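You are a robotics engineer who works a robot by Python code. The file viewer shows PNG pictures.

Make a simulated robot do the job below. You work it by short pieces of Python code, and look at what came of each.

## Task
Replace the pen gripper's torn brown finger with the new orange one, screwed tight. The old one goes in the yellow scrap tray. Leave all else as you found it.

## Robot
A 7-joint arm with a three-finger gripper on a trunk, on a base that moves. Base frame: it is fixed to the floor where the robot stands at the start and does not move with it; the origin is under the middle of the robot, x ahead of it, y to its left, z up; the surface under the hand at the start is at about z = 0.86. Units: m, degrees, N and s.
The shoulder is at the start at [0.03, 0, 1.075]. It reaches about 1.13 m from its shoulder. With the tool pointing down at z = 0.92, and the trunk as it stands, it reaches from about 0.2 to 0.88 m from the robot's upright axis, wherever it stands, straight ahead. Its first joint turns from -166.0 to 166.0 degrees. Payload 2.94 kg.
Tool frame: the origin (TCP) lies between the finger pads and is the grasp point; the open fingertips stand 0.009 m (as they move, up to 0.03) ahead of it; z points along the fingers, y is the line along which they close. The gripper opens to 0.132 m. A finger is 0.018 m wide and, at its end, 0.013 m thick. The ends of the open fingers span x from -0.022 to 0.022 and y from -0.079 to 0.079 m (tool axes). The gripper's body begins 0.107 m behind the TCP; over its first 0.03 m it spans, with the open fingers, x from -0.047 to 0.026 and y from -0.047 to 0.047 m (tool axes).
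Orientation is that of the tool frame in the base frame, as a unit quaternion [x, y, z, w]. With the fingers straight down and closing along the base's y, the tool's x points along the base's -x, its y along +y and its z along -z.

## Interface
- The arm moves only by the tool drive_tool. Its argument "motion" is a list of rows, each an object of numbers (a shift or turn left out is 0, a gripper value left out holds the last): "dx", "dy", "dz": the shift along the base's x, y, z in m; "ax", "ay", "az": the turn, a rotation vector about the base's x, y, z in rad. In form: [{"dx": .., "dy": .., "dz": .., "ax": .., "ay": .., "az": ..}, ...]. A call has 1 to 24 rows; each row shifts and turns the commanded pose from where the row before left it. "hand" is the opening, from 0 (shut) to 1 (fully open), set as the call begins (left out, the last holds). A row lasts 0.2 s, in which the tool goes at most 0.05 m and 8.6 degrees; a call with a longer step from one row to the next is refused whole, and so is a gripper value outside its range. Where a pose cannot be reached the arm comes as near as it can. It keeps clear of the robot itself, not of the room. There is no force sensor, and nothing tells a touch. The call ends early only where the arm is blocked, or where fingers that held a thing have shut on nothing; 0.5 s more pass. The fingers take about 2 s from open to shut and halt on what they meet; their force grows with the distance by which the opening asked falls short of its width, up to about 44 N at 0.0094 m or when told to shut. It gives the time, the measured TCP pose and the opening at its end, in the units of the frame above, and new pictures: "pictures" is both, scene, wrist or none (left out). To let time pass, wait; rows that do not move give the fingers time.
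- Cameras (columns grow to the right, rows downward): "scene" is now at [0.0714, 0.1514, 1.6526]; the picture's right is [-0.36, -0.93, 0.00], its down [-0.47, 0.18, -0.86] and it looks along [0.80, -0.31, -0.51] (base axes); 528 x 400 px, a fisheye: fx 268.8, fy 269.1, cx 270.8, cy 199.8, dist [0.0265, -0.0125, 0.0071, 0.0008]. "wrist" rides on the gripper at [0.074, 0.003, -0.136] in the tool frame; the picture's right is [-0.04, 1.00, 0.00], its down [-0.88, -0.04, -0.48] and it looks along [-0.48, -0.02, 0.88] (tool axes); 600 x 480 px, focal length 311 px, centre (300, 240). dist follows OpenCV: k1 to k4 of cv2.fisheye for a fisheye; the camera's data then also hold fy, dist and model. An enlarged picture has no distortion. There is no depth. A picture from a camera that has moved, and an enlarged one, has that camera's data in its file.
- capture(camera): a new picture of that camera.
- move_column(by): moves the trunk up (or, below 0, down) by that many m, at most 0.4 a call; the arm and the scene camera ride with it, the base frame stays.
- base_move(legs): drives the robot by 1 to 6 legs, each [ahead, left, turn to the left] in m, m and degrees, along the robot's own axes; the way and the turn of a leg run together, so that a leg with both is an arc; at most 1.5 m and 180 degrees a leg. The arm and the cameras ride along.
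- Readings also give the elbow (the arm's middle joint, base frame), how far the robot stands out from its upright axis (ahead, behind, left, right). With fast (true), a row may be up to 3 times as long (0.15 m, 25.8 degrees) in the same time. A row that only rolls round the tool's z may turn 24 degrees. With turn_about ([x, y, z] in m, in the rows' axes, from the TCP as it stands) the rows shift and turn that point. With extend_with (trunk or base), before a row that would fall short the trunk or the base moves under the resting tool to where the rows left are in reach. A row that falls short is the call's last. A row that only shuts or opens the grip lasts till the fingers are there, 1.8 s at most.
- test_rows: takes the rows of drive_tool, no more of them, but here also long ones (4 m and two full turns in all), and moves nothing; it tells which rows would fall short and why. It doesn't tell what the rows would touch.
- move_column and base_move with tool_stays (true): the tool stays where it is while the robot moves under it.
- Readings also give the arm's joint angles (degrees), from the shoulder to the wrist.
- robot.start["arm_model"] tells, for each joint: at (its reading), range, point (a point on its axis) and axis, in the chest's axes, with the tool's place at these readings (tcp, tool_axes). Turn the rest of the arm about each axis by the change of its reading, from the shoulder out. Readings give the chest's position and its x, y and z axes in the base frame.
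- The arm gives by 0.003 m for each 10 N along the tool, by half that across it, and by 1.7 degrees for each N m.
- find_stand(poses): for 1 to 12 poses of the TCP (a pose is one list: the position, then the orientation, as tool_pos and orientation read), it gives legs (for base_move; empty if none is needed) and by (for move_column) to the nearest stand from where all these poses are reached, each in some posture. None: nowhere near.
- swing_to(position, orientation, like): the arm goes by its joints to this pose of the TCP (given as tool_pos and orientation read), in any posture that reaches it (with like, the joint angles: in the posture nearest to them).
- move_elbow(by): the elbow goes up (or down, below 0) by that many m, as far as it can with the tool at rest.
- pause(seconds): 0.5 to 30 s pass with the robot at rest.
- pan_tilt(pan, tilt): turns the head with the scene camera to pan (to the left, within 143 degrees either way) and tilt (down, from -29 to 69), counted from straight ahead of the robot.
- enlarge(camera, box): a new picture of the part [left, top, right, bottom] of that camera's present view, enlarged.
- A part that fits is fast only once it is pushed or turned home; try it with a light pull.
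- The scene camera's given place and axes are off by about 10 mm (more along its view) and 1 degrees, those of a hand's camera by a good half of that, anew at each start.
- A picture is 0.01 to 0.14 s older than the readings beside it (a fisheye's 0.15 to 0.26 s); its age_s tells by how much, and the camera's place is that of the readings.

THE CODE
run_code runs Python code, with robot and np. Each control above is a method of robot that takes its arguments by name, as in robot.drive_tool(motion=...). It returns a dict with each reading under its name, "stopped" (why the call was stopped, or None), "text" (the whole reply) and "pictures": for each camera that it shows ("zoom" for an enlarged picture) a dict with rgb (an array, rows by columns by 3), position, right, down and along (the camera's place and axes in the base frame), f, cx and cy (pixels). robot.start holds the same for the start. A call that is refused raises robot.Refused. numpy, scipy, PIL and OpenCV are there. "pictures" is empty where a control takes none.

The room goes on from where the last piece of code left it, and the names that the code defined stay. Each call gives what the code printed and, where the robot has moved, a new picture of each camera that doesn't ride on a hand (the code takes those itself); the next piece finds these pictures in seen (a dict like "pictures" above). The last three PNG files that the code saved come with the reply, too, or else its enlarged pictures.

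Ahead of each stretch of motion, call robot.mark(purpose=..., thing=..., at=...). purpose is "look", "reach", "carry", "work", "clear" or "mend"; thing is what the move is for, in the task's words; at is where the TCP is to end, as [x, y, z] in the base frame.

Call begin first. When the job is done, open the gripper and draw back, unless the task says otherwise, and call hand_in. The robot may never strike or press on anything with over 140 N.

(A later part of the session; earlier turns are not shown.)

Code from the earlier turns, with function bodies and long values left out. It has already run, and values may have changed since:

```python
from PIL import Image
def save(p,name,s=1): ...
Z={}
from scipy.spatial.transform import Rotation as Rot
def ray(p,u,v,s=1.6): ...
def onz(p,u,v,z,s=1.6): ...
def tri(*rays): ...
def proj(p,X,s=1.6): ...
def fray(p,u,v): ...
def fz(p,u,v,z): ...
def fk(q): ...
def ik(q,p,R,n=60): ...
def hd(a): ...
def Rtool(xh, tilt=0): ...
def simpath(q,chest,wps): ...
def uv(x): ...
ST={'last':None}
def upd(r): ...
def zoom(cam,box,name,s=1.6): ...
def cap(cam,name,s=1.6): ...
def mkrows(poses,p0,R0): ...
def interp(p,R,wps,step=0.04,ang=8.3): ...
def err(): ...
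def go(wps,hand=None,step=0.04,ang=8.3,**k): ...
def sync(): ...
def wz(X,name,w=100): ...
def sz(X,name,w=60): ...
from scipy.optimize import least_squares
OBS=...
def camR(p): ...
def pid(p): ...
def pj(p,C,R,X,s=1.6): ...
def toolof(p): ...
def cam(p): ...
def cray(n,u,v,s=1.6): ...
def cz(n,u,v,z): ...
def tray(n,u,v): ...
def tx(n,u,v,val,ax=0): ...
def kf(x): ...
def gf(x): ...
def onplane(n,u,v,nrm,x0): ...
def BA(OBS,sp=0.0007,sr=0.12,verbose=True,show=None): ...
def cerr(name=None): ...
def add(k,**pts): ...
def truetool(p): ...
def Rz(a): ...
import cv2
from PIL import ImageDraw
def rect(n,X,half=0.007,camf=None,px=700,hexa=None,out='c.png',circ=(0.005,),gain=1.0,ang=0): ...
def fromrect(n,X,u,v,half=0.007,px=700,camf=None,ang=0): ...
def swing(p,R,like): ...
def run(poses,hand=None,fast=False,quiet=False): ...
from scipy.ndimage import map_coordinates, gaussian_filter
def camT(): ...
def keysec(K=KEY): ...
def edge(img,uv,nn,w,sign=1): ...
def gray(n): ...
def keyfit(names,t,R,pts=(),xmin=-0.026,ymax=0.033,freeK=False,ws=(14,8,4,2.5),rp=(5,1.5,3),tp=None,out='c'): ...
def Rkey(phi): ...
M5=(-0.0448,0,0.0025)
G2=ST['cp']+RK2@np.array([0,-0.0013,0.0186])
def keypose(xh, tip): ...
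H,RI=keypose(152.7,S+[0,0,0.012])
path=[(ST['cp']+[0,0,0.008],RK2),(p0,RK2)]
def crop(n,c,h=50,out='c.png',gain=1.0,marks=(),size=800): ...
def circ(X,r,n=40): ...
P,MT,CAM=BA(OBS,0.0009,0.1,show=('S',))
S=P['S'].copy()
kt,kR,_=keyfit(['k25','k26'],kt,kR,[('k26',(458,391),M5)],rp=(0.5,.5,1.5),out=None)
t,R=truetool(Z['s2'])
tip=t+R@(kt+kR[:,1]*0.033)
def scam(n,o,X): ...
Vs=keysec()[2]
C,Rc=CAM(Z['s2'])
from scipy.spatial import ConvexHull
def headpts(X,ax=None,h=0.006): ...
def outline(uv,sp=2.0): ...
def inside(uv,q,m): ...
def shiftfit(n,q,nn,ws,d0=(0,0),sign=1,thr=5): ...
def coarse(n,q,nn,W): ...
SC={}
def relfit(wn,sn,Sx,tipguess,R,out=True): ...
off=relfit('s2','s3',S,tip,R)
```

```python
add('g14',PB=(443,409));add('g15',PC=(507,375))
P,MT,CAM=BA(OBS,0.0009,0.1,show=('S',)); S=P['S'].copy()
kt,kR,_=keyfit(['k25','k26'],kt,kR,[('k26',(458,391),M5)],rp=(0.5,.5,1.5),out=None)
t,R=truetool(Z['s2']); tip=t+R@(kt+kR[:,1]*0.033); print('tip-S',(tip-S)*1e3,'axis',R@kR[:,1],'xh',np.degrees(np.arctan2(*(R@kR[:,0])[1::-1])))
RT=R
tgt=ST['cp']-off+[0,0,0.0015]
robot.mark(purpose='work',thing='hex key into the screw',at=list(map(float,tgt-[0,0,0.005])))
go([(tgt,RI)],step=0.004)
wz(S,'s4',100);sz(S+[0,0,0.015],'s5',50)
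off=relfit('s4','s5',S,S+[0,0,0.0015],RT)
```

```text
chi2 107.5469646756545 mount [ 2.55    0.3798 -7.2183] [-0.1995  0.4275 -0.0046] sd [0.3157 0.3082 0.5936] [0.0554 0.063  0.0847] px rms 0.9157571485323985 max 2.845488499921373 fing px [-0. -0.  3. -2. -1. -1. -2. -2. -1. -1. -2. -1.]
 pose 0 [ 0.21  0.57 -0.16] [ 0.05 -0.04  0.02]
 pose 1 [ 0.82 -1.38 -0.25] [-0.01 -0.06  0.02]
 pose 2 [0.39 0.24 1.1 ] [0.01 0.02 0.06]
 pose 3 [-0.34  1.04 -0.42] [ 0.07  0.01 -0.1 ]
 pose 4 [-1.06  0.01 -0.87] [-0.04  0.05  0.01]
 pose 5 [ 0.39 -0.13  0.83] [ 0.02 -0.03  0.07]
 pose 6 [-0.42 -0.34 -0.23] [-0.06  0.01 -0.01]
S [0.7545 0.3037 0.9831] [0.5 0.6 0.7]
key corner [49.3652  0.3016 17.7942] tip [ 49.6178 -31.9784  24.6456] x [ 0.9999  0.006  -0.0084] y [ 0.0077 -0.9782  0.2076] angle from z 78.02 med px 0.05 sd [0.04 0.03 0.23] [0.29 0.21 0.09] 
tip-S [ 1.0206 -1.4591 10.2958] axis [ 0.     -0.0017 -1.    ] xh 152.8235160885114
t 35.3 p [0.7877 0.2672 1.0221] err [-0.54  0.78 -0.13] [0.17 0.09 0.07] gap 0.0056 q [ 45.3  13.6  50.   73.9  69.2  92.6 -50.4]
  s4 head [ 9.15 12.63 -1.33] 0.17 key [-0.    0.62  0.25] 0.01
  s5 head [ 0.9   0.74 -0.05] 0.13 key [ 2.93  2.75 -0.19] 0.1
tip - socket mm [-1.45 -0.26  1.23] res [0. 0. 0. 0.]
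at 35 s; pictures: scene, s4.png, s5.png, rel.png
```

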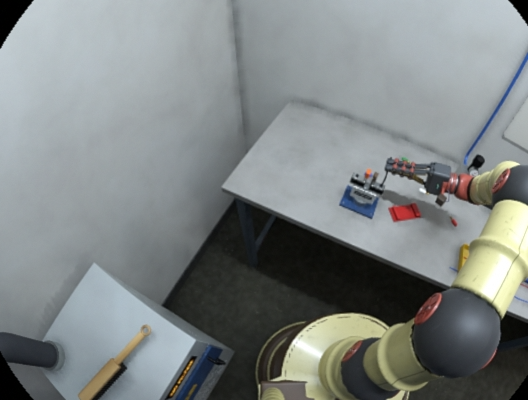

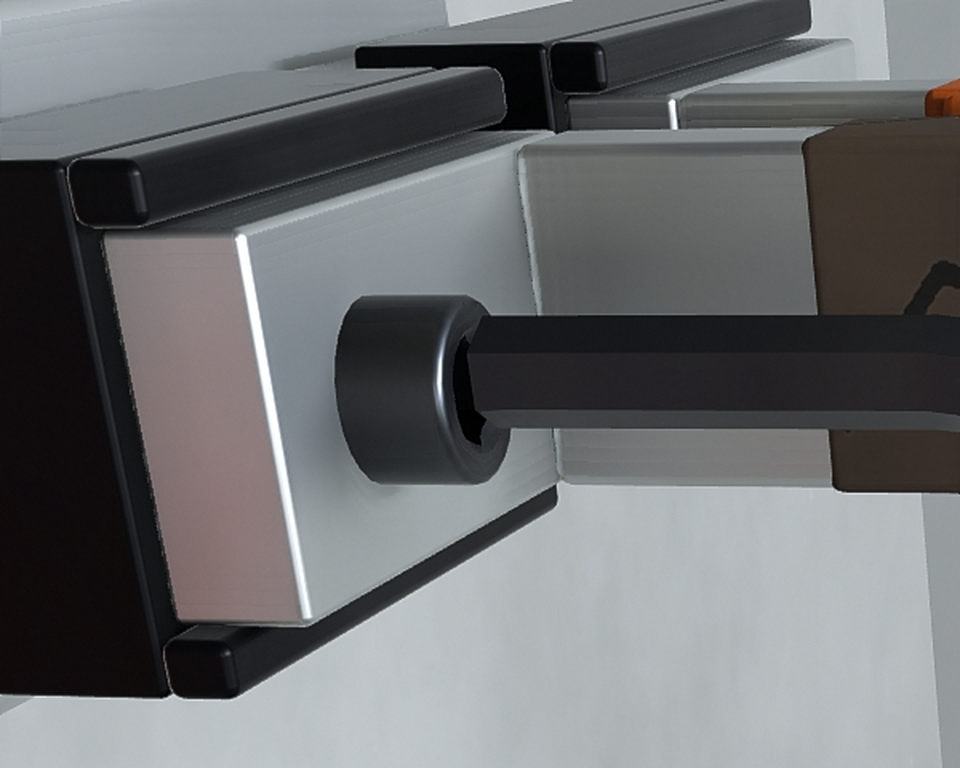

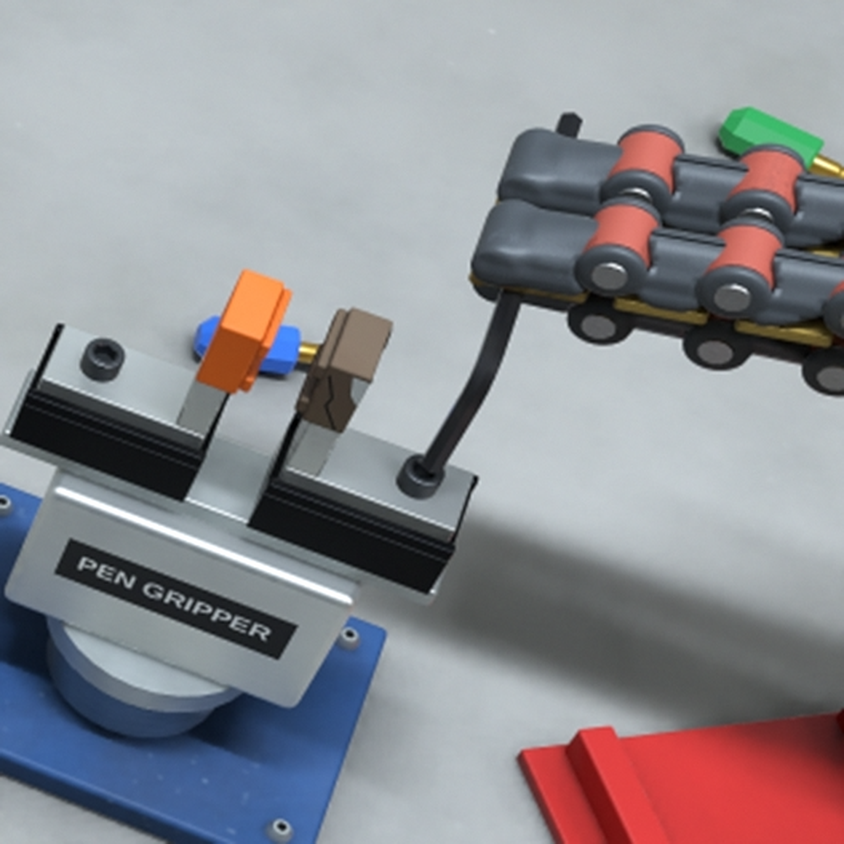

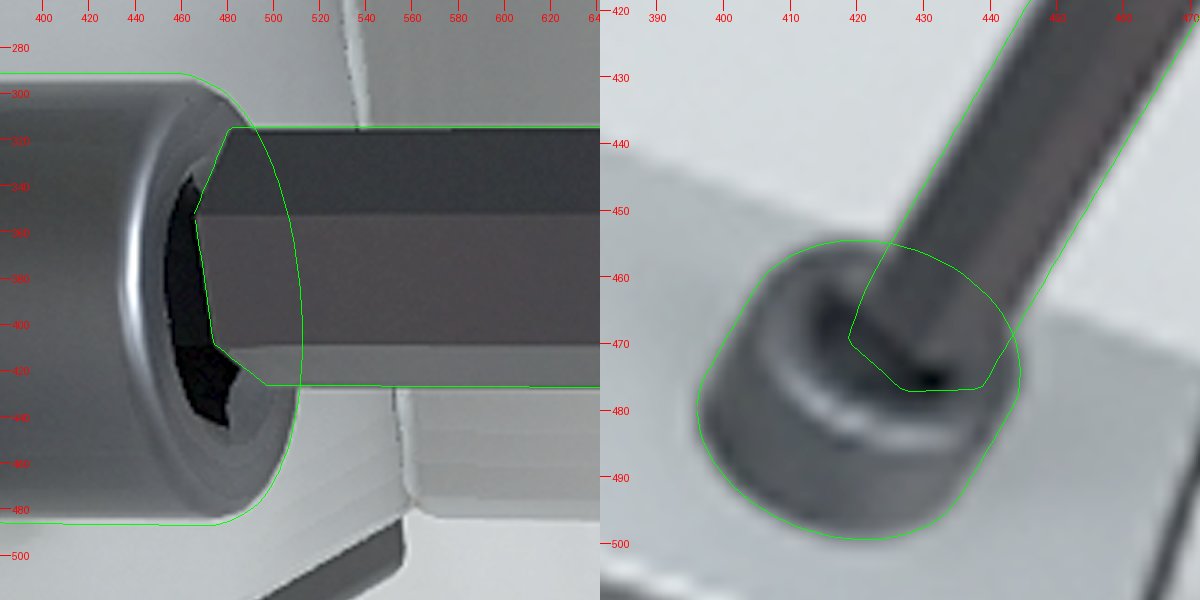

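```python
LOG=[]
def nudge(d,guess,n=1,R=None):
    go([(ST['cp']+np.array(d),ST['cR'] if R is None else R)],step=max(np.linalg.norm(d)/n+1e-6,1e-4))
    return look(guess)
def look(guess):
    wz(S,'sw',100);sz(S+[0,0,0.015],'ss',50)
    return relfit('sw','ss',S,S+np.array(guess),ST['cR'])
off=nudge(-off+[0,0,0.0008],[0,0,0.0008])
```

```text
t 36.0 p [0.7889 0.2672 1.022 ] err [-0.79  0.51  0.2 ] [0.17 0.09 0.07] gap 0.0056 q [ 45.1  13.8  50.   73.8  69.4  92.5 -50.4]
  sw head [-1.29  4.2  -0.52] 0.17 key [-0.    0.55  0.19] 0.02
  ss head [ 0.59  1.02 -0.05] 0.11 key [-0.27  3.29 -0.09] 0.02
tip - socket mm [-0.34  0.05  1.02] res [0. 0. 0. 0.]
at 36 s; pictures: scene, sw.png, ss.png, rel.png
```

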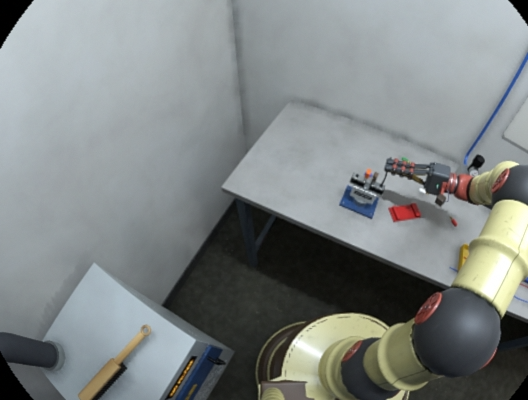

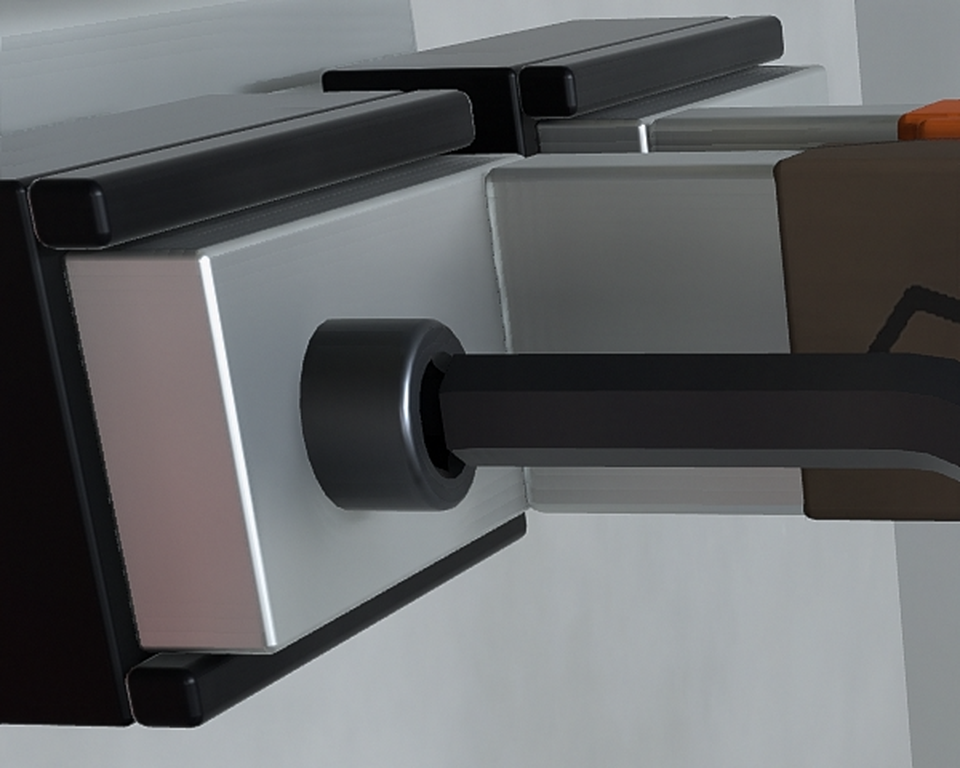

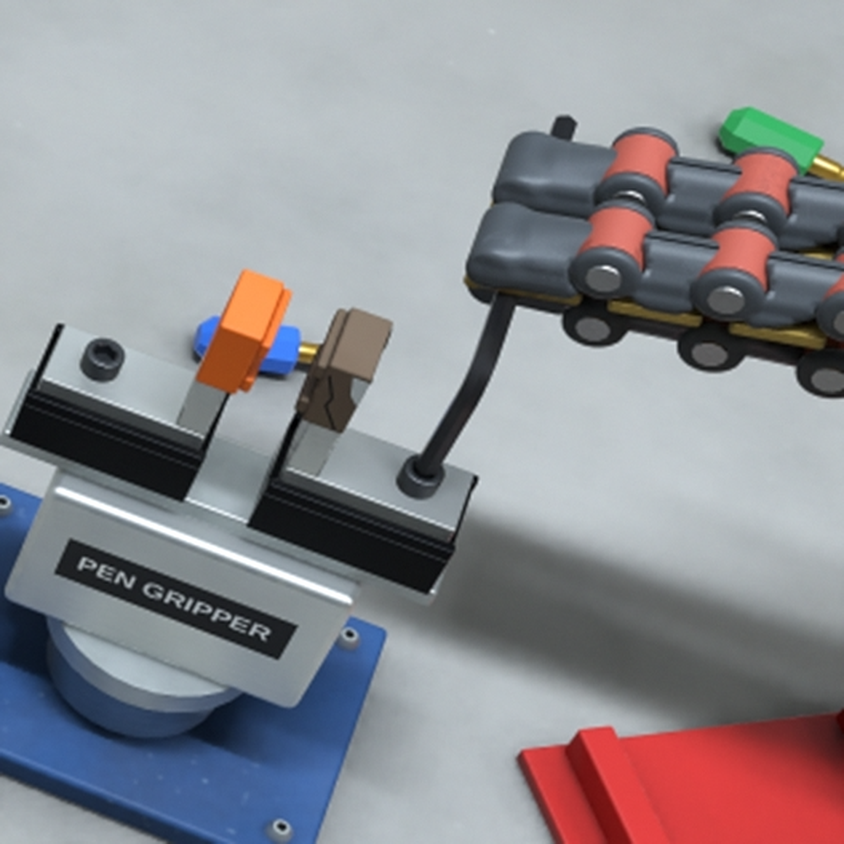

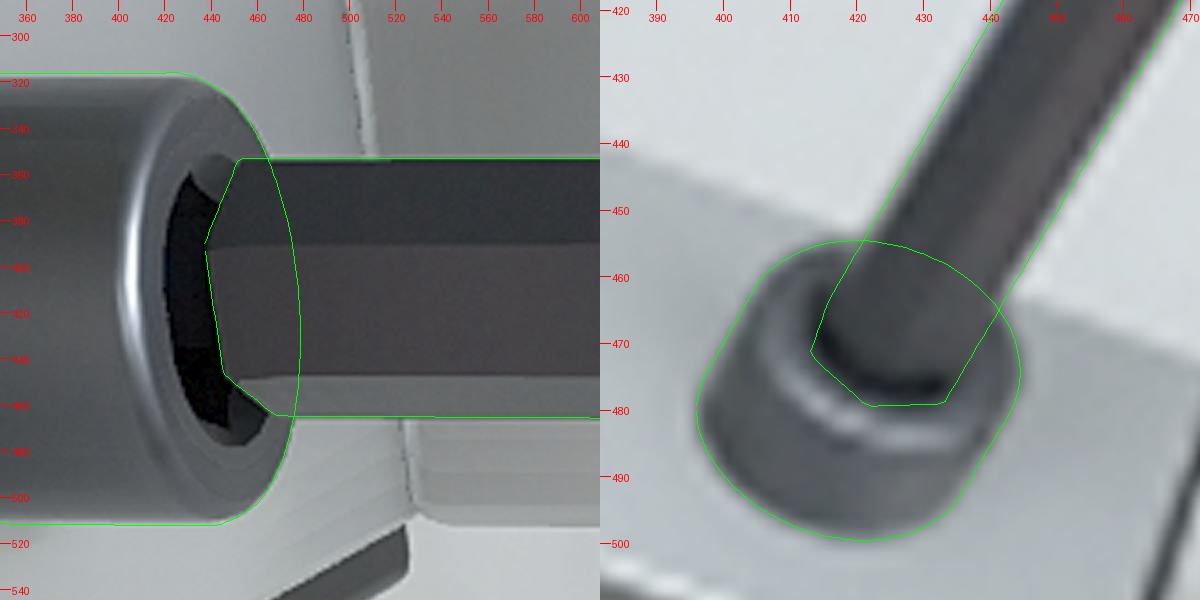

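```python
c=ST['cp'].copy()
run([(c+[0.0003,-0.00005,-0.0007],RI),(c+[0.00034,-0.00005,-0.0017],RI),(c+[0.00034,-0.00005,-0.0028],RI)])
off=look([0,0,-0.0018]);zoom('wrist',[200,55,350,175],'k28')
```

```text
t 36.7 p [0.7895 0.2666 1.0191] err [-0.53 -0.04  0.1 ] [0.19 0.18 0.14] gap 0.0056 q [ 45.1  14.2  49.9  73.5  69.3  92.5 -50.2]
  sw head [-7.65 -2.7  -0.66] 0.16 key [-0.    0.33  0.01] 0.09
  ss head [ 1.44  1.16 -0.04] 0.12 key [ 1.16  1.08 -0.17] 0.11
tip - socket mm [ 0.27 -0.06 -1.17] res [ 0. -0.  0.  0.]
at 37 s; pictures: scene, ss.png, rel.png, k28.png
```

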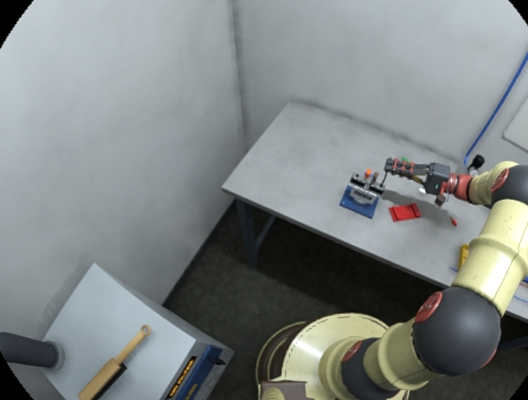

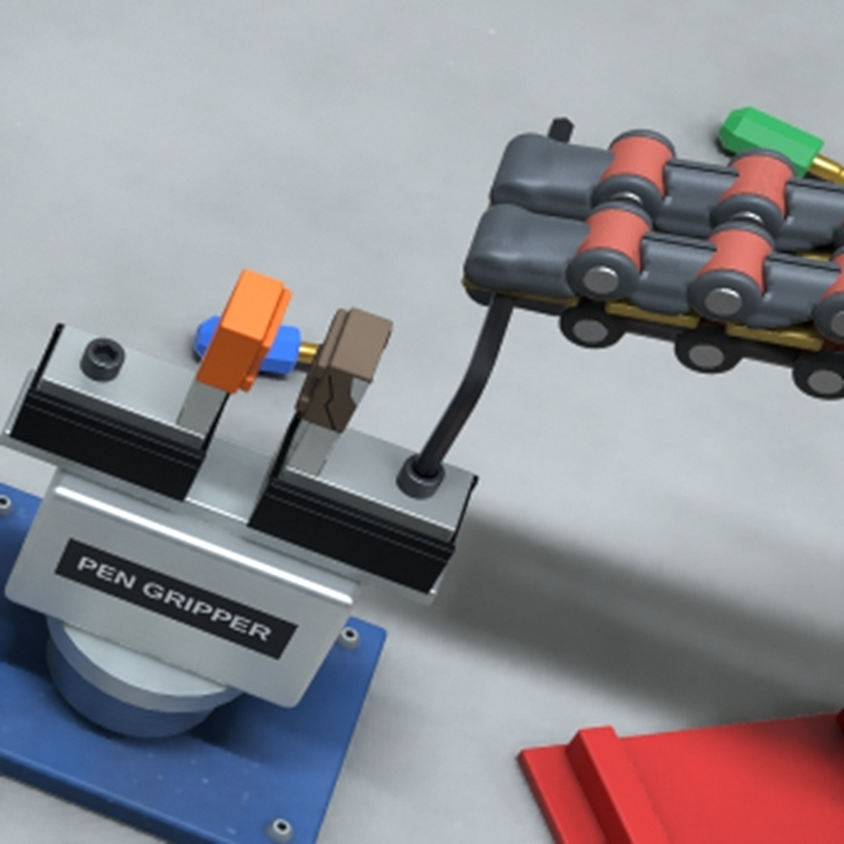

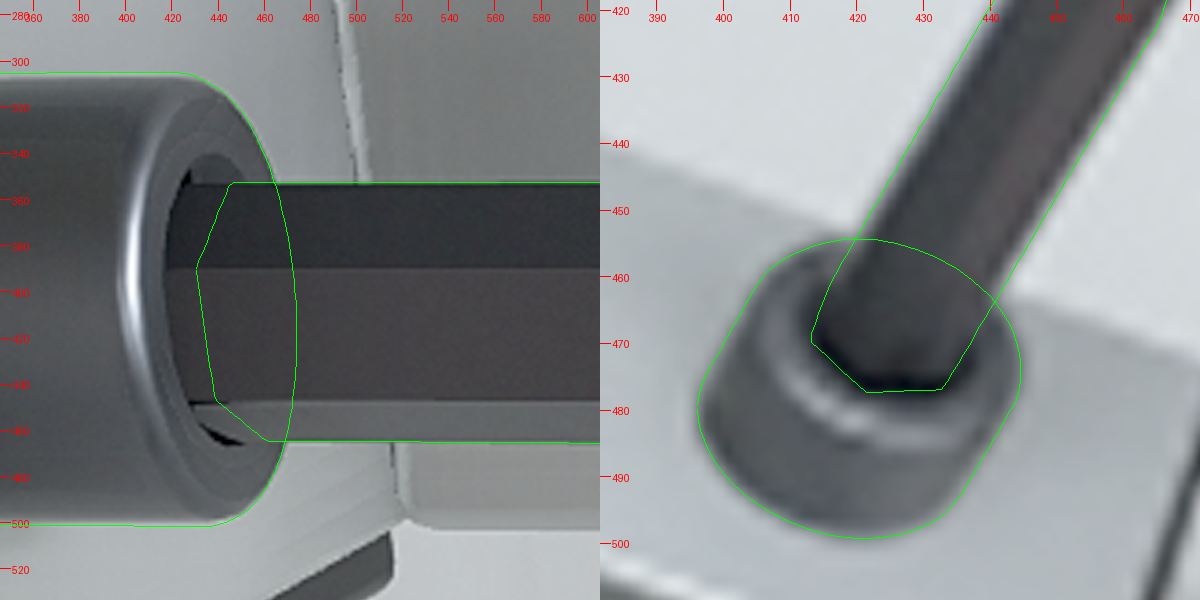

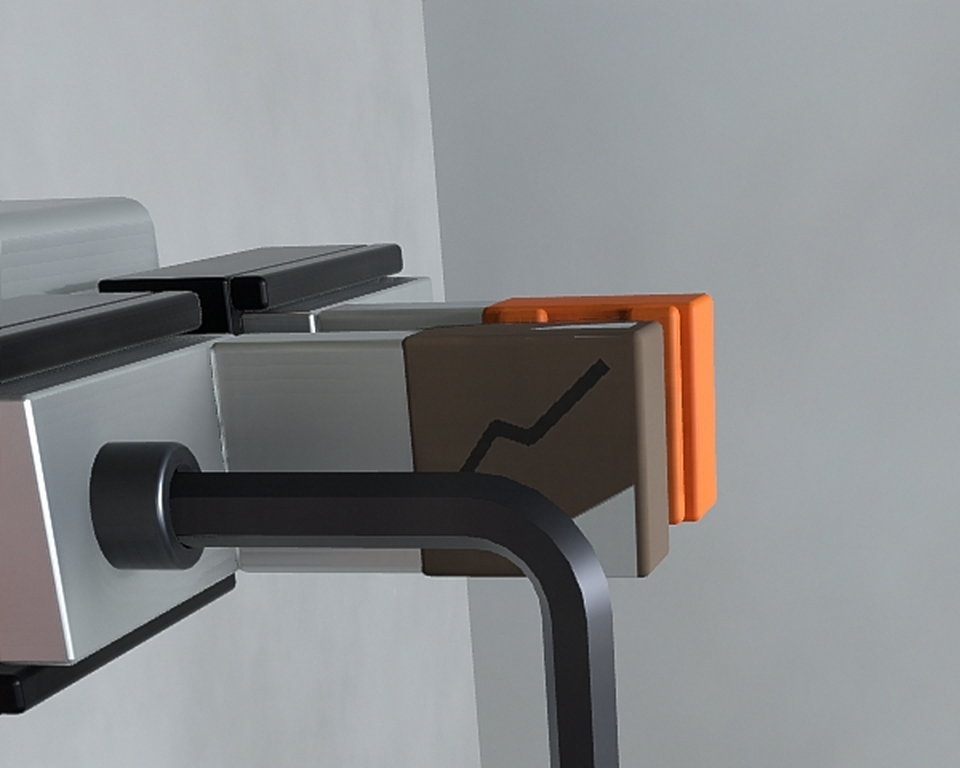

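```python
c=ST['cp'].copy()
run([(c+[-0.0002,0.00005,-0.0011],RI),(c+[-0.00025,0.00005,-0.0022],RI),(c+[-0.00025,0.00005,-0.0022],RI)])
off=look([0,0,-0.0033]);zoom('wrist',[200,55,350,175],'k28')
```

```text
t 37.5 p [0.7891 0.2664 1.0171] err [-0.68 -0.29  0.3 ] [-0.16  0.1   0.16] gap 0.0056 q [ 45.1  14.2  50.   73.5  69.2  92.4 -50.6]
  sw head [ 3.29 -1.16 -1.07] 0.25 key [-0.    0.06  0.22] 0.17
  ss head [ 0.66  0.75 -0.06] 0.12 key [ 0.83  0.98 -0.16] 0.12
tip - socket mm [ 0.02 -0.14 -3.57] res [-0.  0. -0.  0.]
at 38 s; pictures: scene, ss.png, rel.png, k28.png
```

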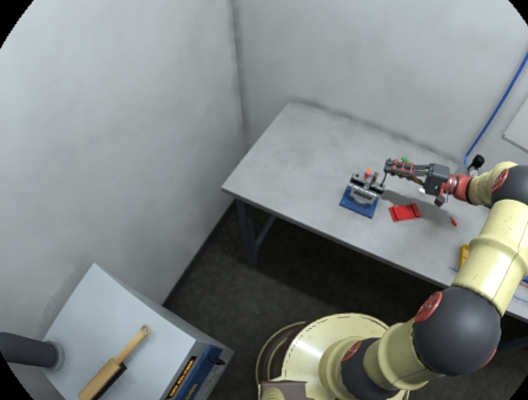

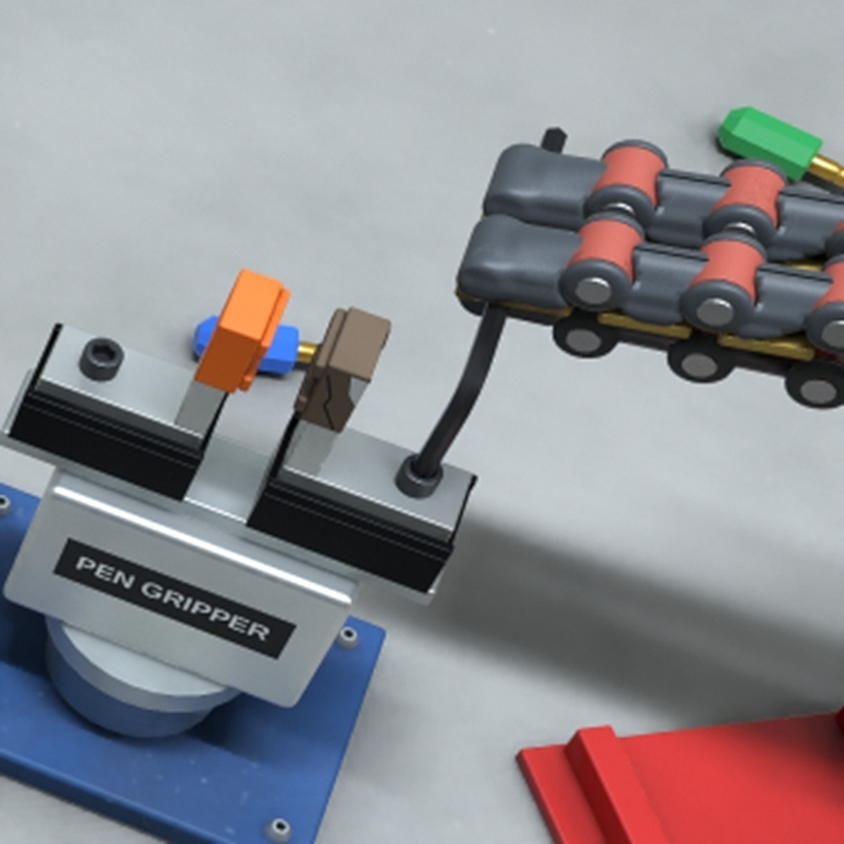

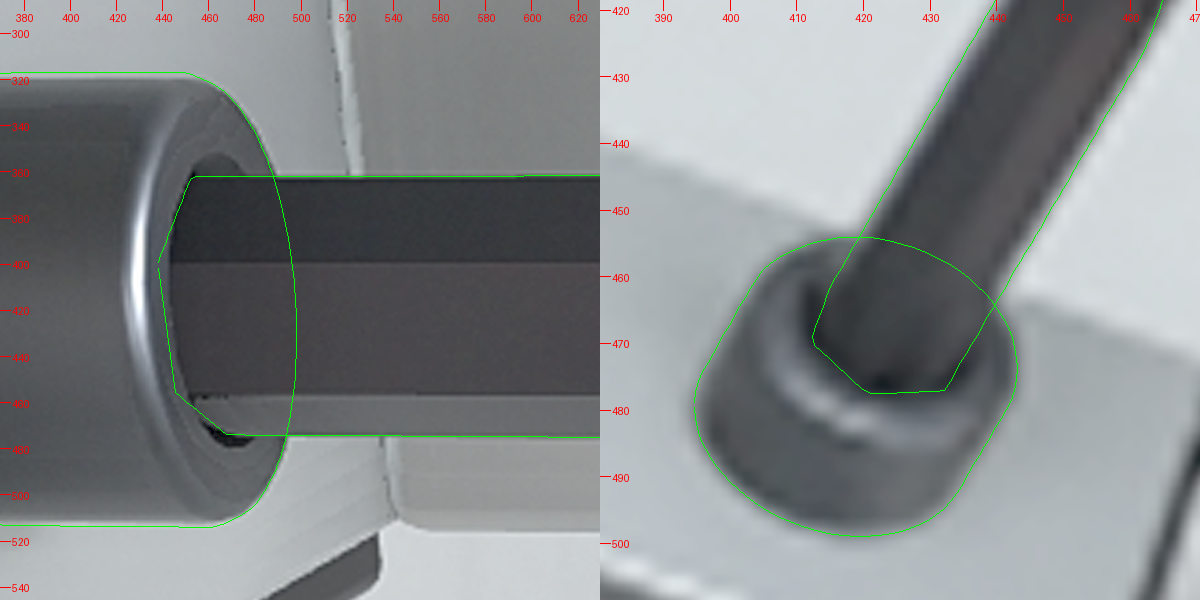

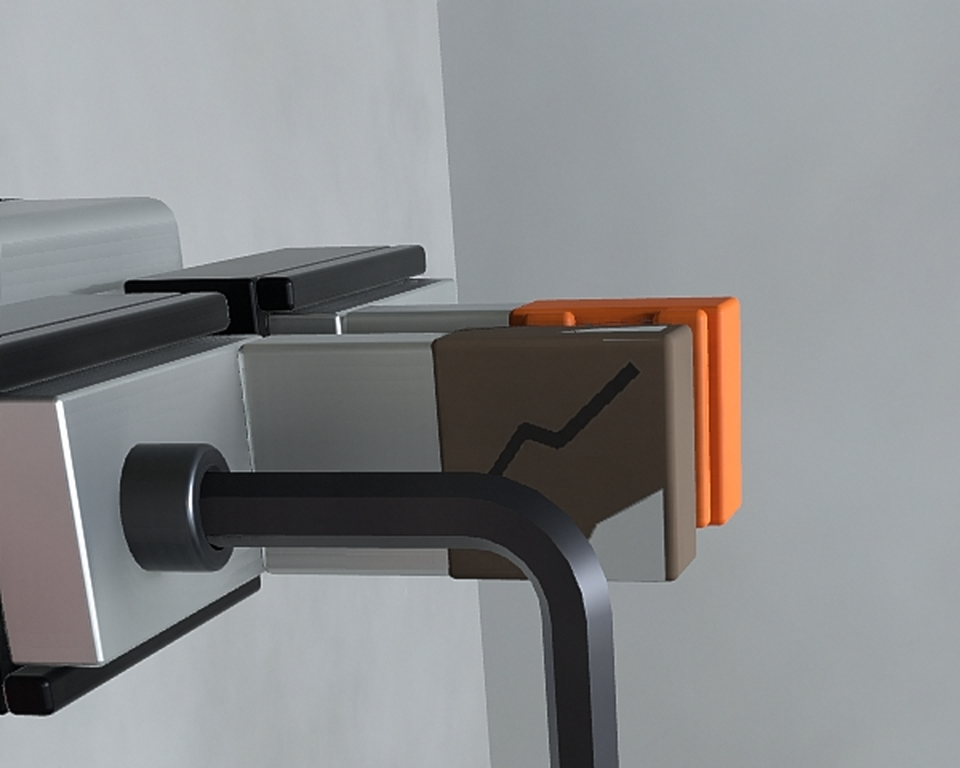

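```python
INS1=(ST['cp'].copy(),ST['cR'].copy()); kt1,kR1=kt.copy(),kR.copy()
robot.mark(purpose='reach',thing='hex key, gripped anew from above',at=list(map(float,S+hd(332.7)*0.05+[0,0,0.044])))
r=robot.drive_tool(motion=[{},{}],hand=0.015/0.132);upd(r);print(r['time'],ST['gap'],err(),r['stopped'])
zoom('wrist',[200,55,350,175],'k29');zoom('wrist',[220,175,370,295],'k30');sz(S+[0.01,-0.01,0.025],'ss',50)
```

```text
38.5 0.0145 (array([ 0.42,  0.31, -1.4 ]), array([0.24, 0.41, 0.04])) None
at 39 s; pictures: scene, k29.png, k30.png, ss.png
```

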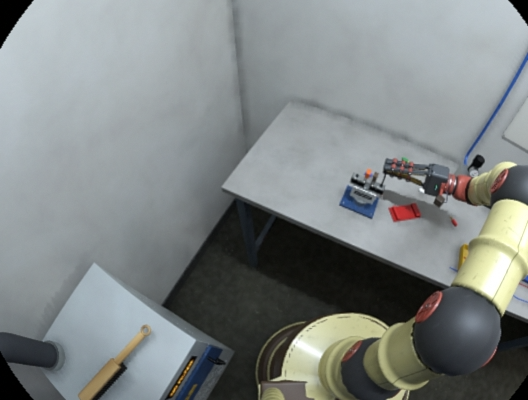

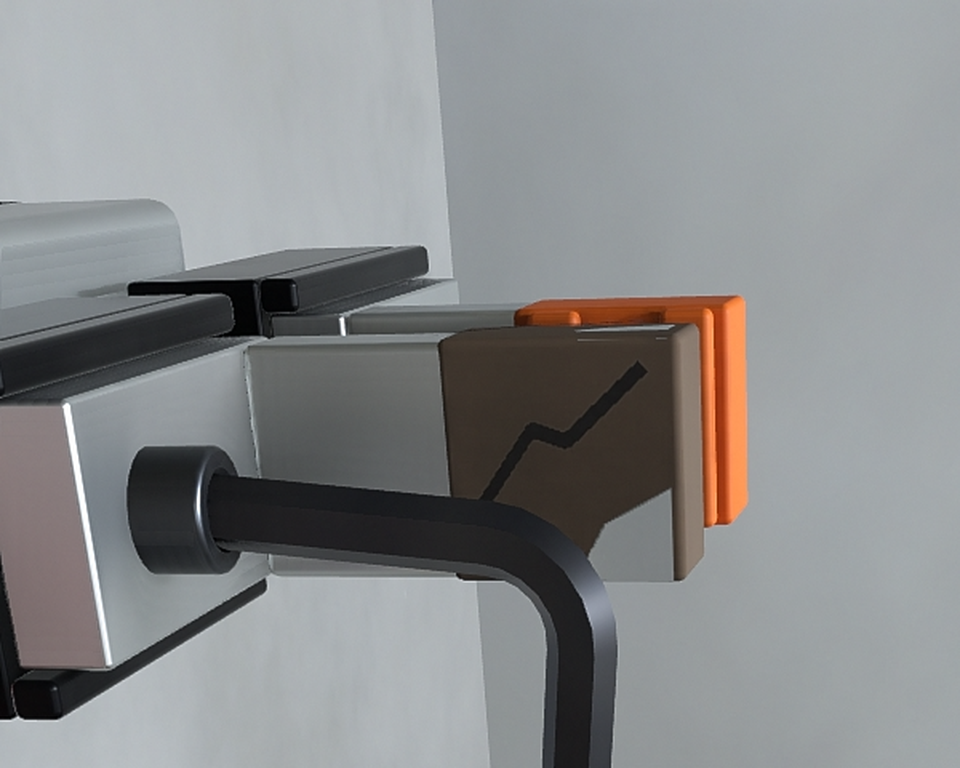

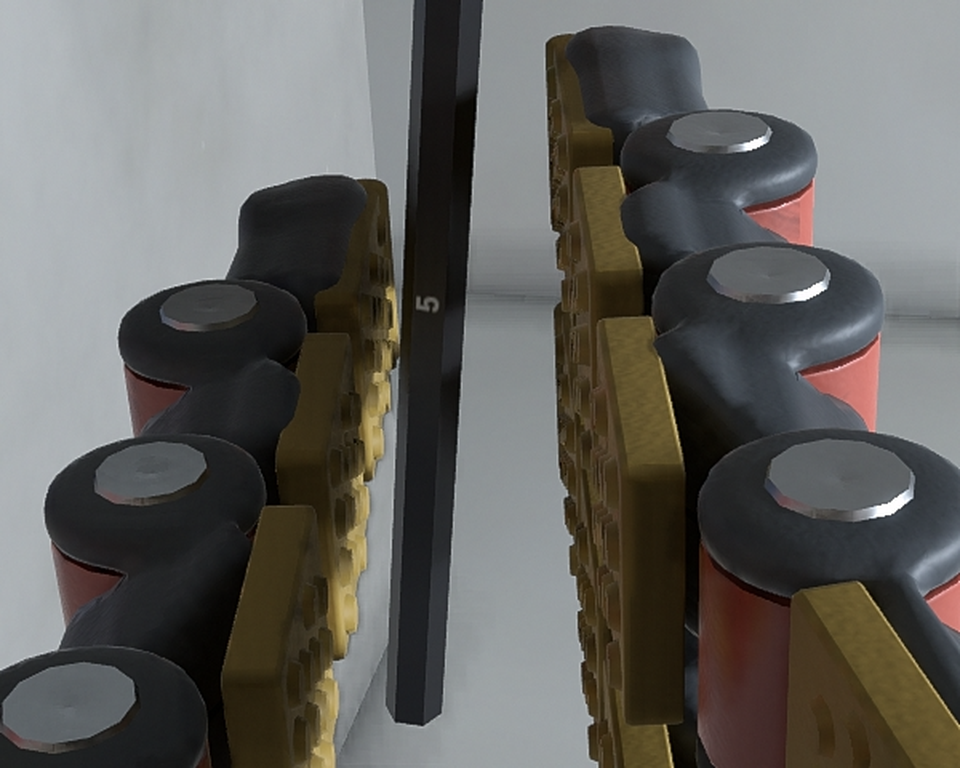

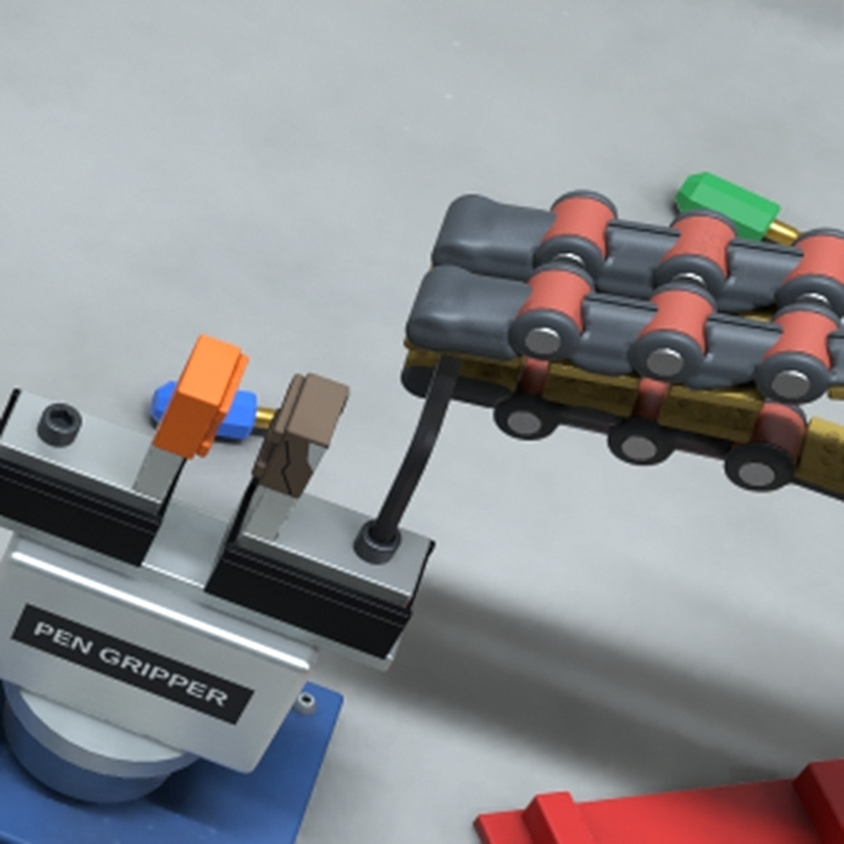

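```python
def Rax(a,d): return Rot.from_rotvec(np.array(a,float)/np.linalg.norm(a)*np.radians(d)).as_matrix()
Rg=Rax([0,0,1],4.6)@kR1; tg=kt1+kR1[:,1]*0.033-Rg[:,1]*0.033+[0,0.0005,0]
ka,kRa,_=keyfit(['k29','k30'],tg,Rg,[('k30',(428,304),M5),('k30',(409,723),(-0.092,0,0.0025))],ymax=0.026,rp=(3,3,3),out=None)
r=robot.drive_tool(motion=[{},{}],hand=0.026/0.132);upd(r);print(r['time'],ST['gap'],err(),r['stopped'])
zoom('wrist',[200,55,350,175],'k29');zoom('wrist',[220,175,370,295],'k30');sz(S+[0.01,-0.01,0.025],'ss',50)
```

```text
key corner [46.3672  1.3402 18.4383] tip [ 49.8815 -31.0611  23.6156] x [ 0.9943  0.1037 -0.0259] y [ 0.1065 -0.9819  0.1569] angle from z 80.92 med px 0.06 sd [0.16 0.04 0.72] [0.78 0.41 0.06] 
39.5 0.0259 (array([ 0.62,  0.11, -0.9 ]), array([ 0.37, -0.12,  0.1 ])) None
at 40 s; pictures: scene, k29.png, k30.png, ss.png
```

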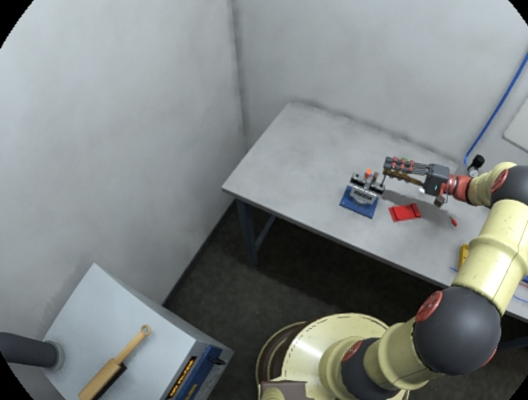

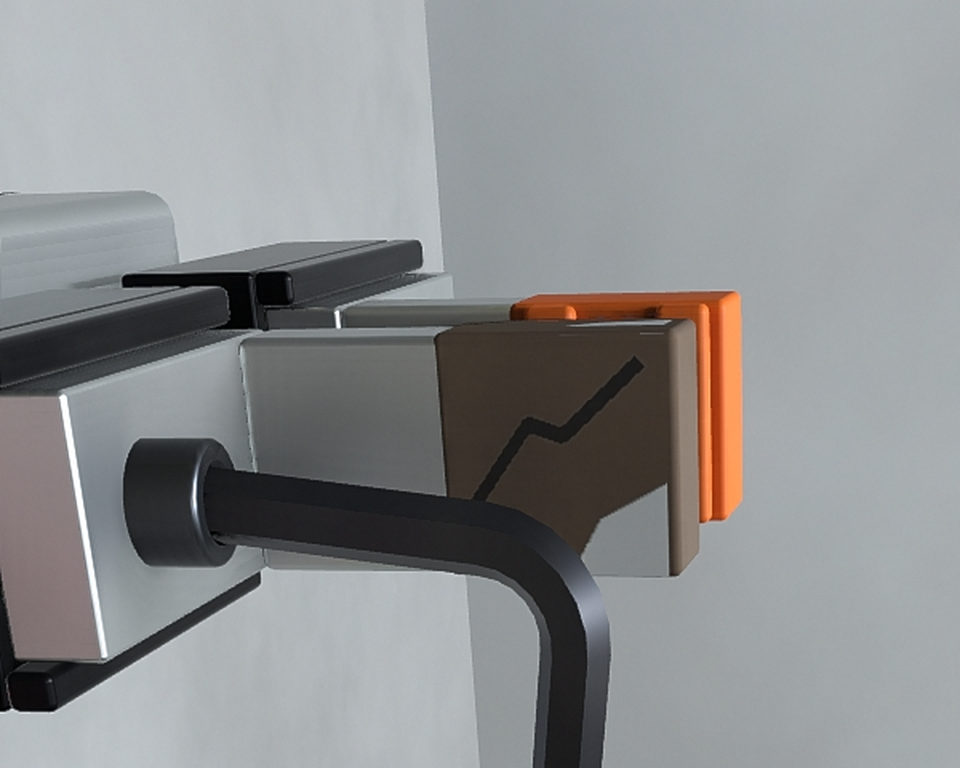

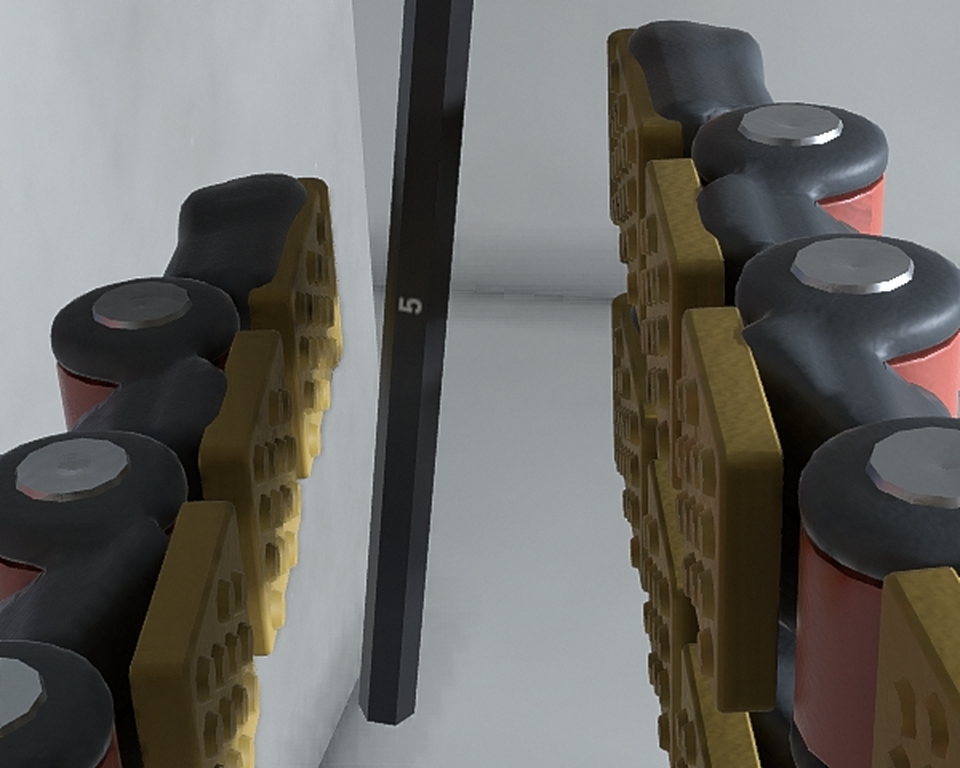

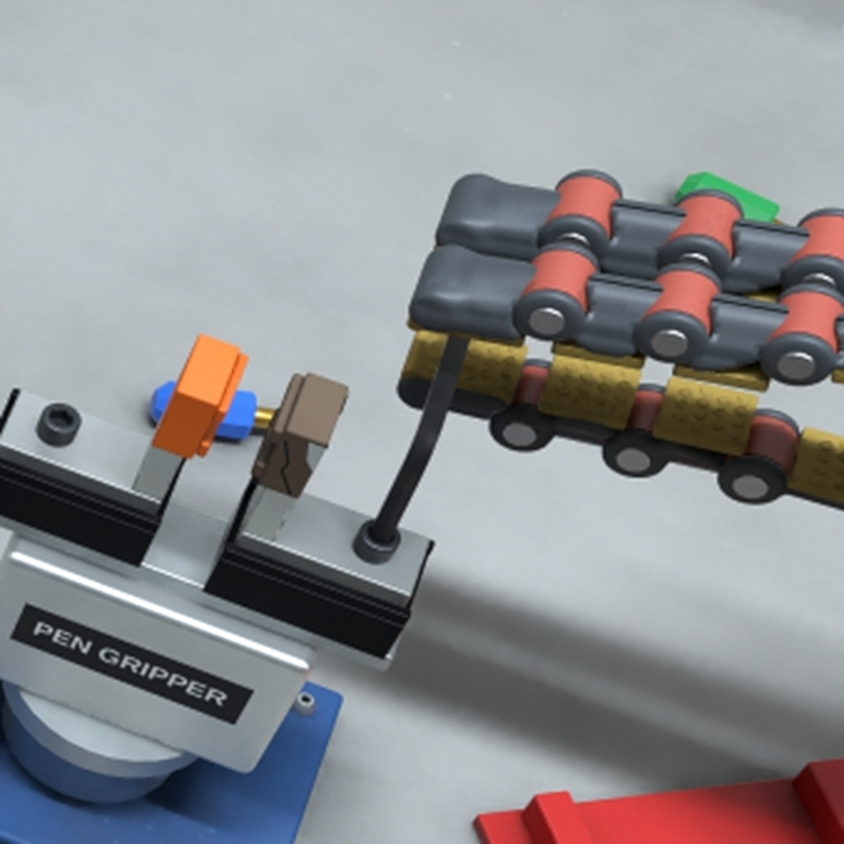

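```python
Rg=Rax([0,0,1],1.3)@kRa; tg=ka+kRa[:,1]*0.033-Rg[:,1]*0.033+[0.0005,-0.0003,0]
ka,kRa,_=keyfit(['k29','k30'],tg,Rg,[('k30',(411,305),M5),('k30',(382,723),(-0.092,0,0.0025))],ymax=0.026,xmin=-0.09,rp=(3,3,3),out=None)
r=robot.pause(seconds=2);upd(r)
zoom('wrist',[200,55,350,175],'k31');zoom('wrist',[220,175,370,295],'k32')
kb,kRb,_=keyfit(['k31','k32'],ka,kRa,[],ymax=0.026,xmin=-0.09,rp=(.3,.3,3),tp=(.002,.002,.0003))
```

```text
key corner [46.0676  1.019  18.7352] tip [ 50.461  -31.2979  23.767 ] x [ 0.9911  0.1309 -0.0245] y [ 0.1331 -0.9793  0.1525] angle from z 81.15 med px 0.02 sd [0.15 0.03 0.67] [0.6  0.39 0.03] 
key corner [45.9485  1.0525 18.7094] tip [ 50.4486 -31.2489  23.7465] x [ 0.9907  0.1342 -0.0243] y [ 0.1364 -0.9788  0.1526] angle from z 81.14 med px 0.04 sd [0.06 0.02 0.29] [0.25 0.28 0.02]
at 42 s; pictures: scene, k32.png, c0.png, c1.png
```

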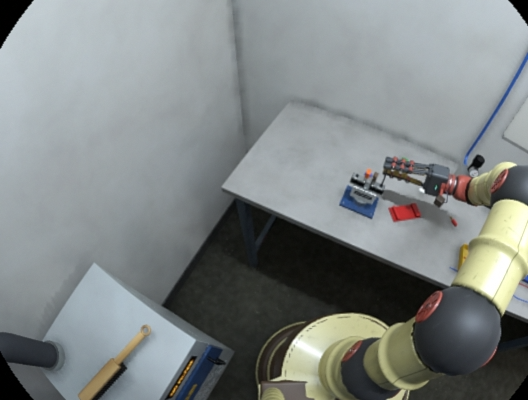

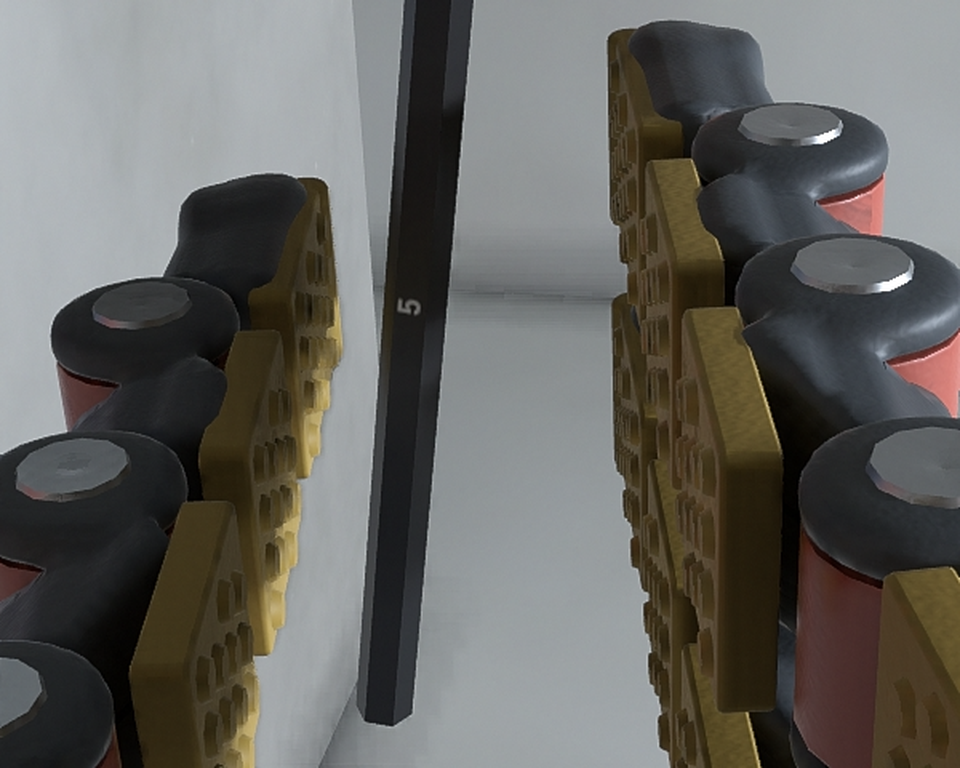

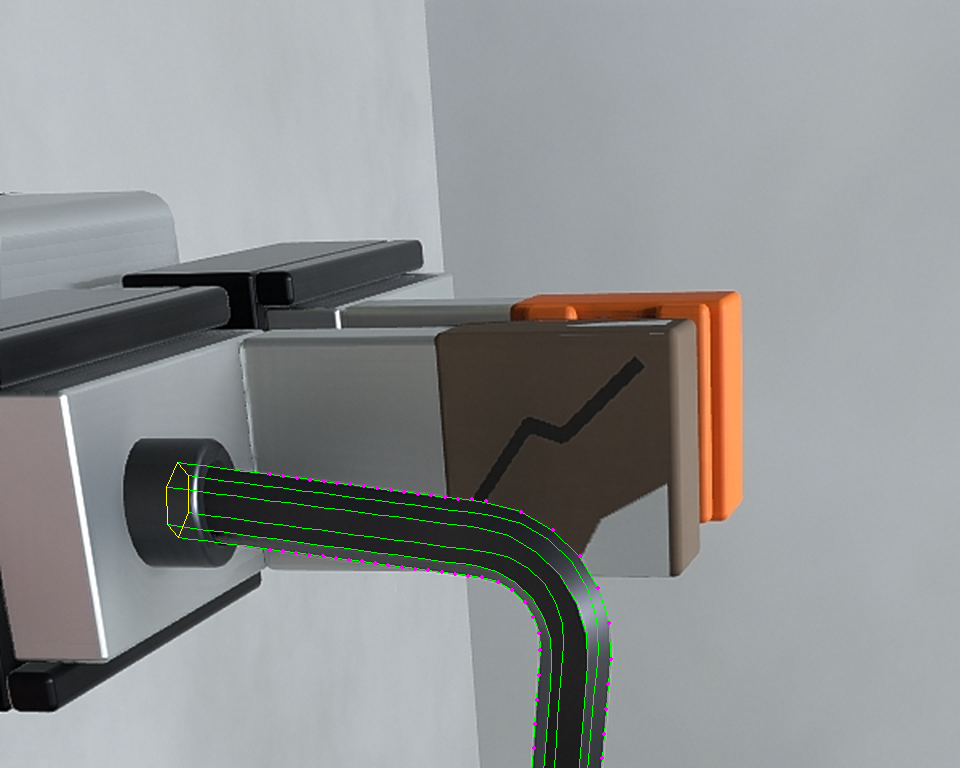

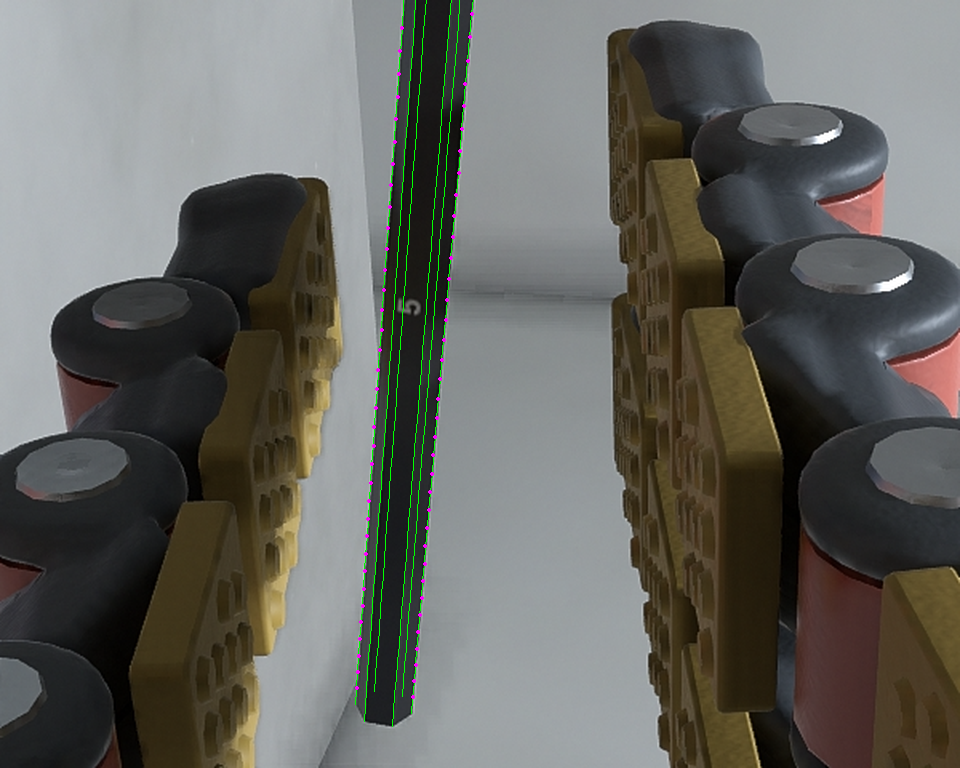

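```python
def regrip_path(k0,R0,k1,R1,n=None):
    Wp=ST['cp']+ST['cR']@k0; WR=ST['cR']@R0; rv=Rot.from_matrix(R1@R0.T).as_rotvec()
    n=n or int(np.ceil(np.degrees(np.linalg.norm(rv))/8.3)); out=[]
    for i in range(1,n+1):
        s=i/n; Rk=Rot.from_rotvec(rv*s).as_matrix()@R0; R=WR@Rk.T; out.append((Wp-R@(k0+(k1-k0)*s),R))
    return out
KT0=np.array([0.050,0.0003,0.0145])
path=regrip_path(kb,kRb,KT0,Rkey(1.0))
print(path[-1]); print(robot.test_rows(motion=mkrows(path,ST['cp'],ST['cR']))['text'])
run(path,hand=0.022/0.132)
zoom('wrist',[235,95,335,175],'v1');zoom('wrist',[220,175,370,295],'v2');sz(S+[0.01,-0.01,0.025],'ss',50)
```

```text
(array([0.8033, 0.2805, 1.0216]), array([[-0.8762,  0.4637, -0.1313],
       [ 0.4642,  0.8853,  0.0289],
       [ 0.1296, -0.0356, -0.9909]]))
every row is in reach
t 44.1 p [0.8031 0.2802 1.0227] err [-0.19 -0.33  1.15] [-0.07 -0.14 -0.04] gap 0.0222 q [16.9  7.6 36.2 71.4 -0.5 72.1 11.2]
at 44 s; pictures: scene, v1.png, v2.png, ss.png
```

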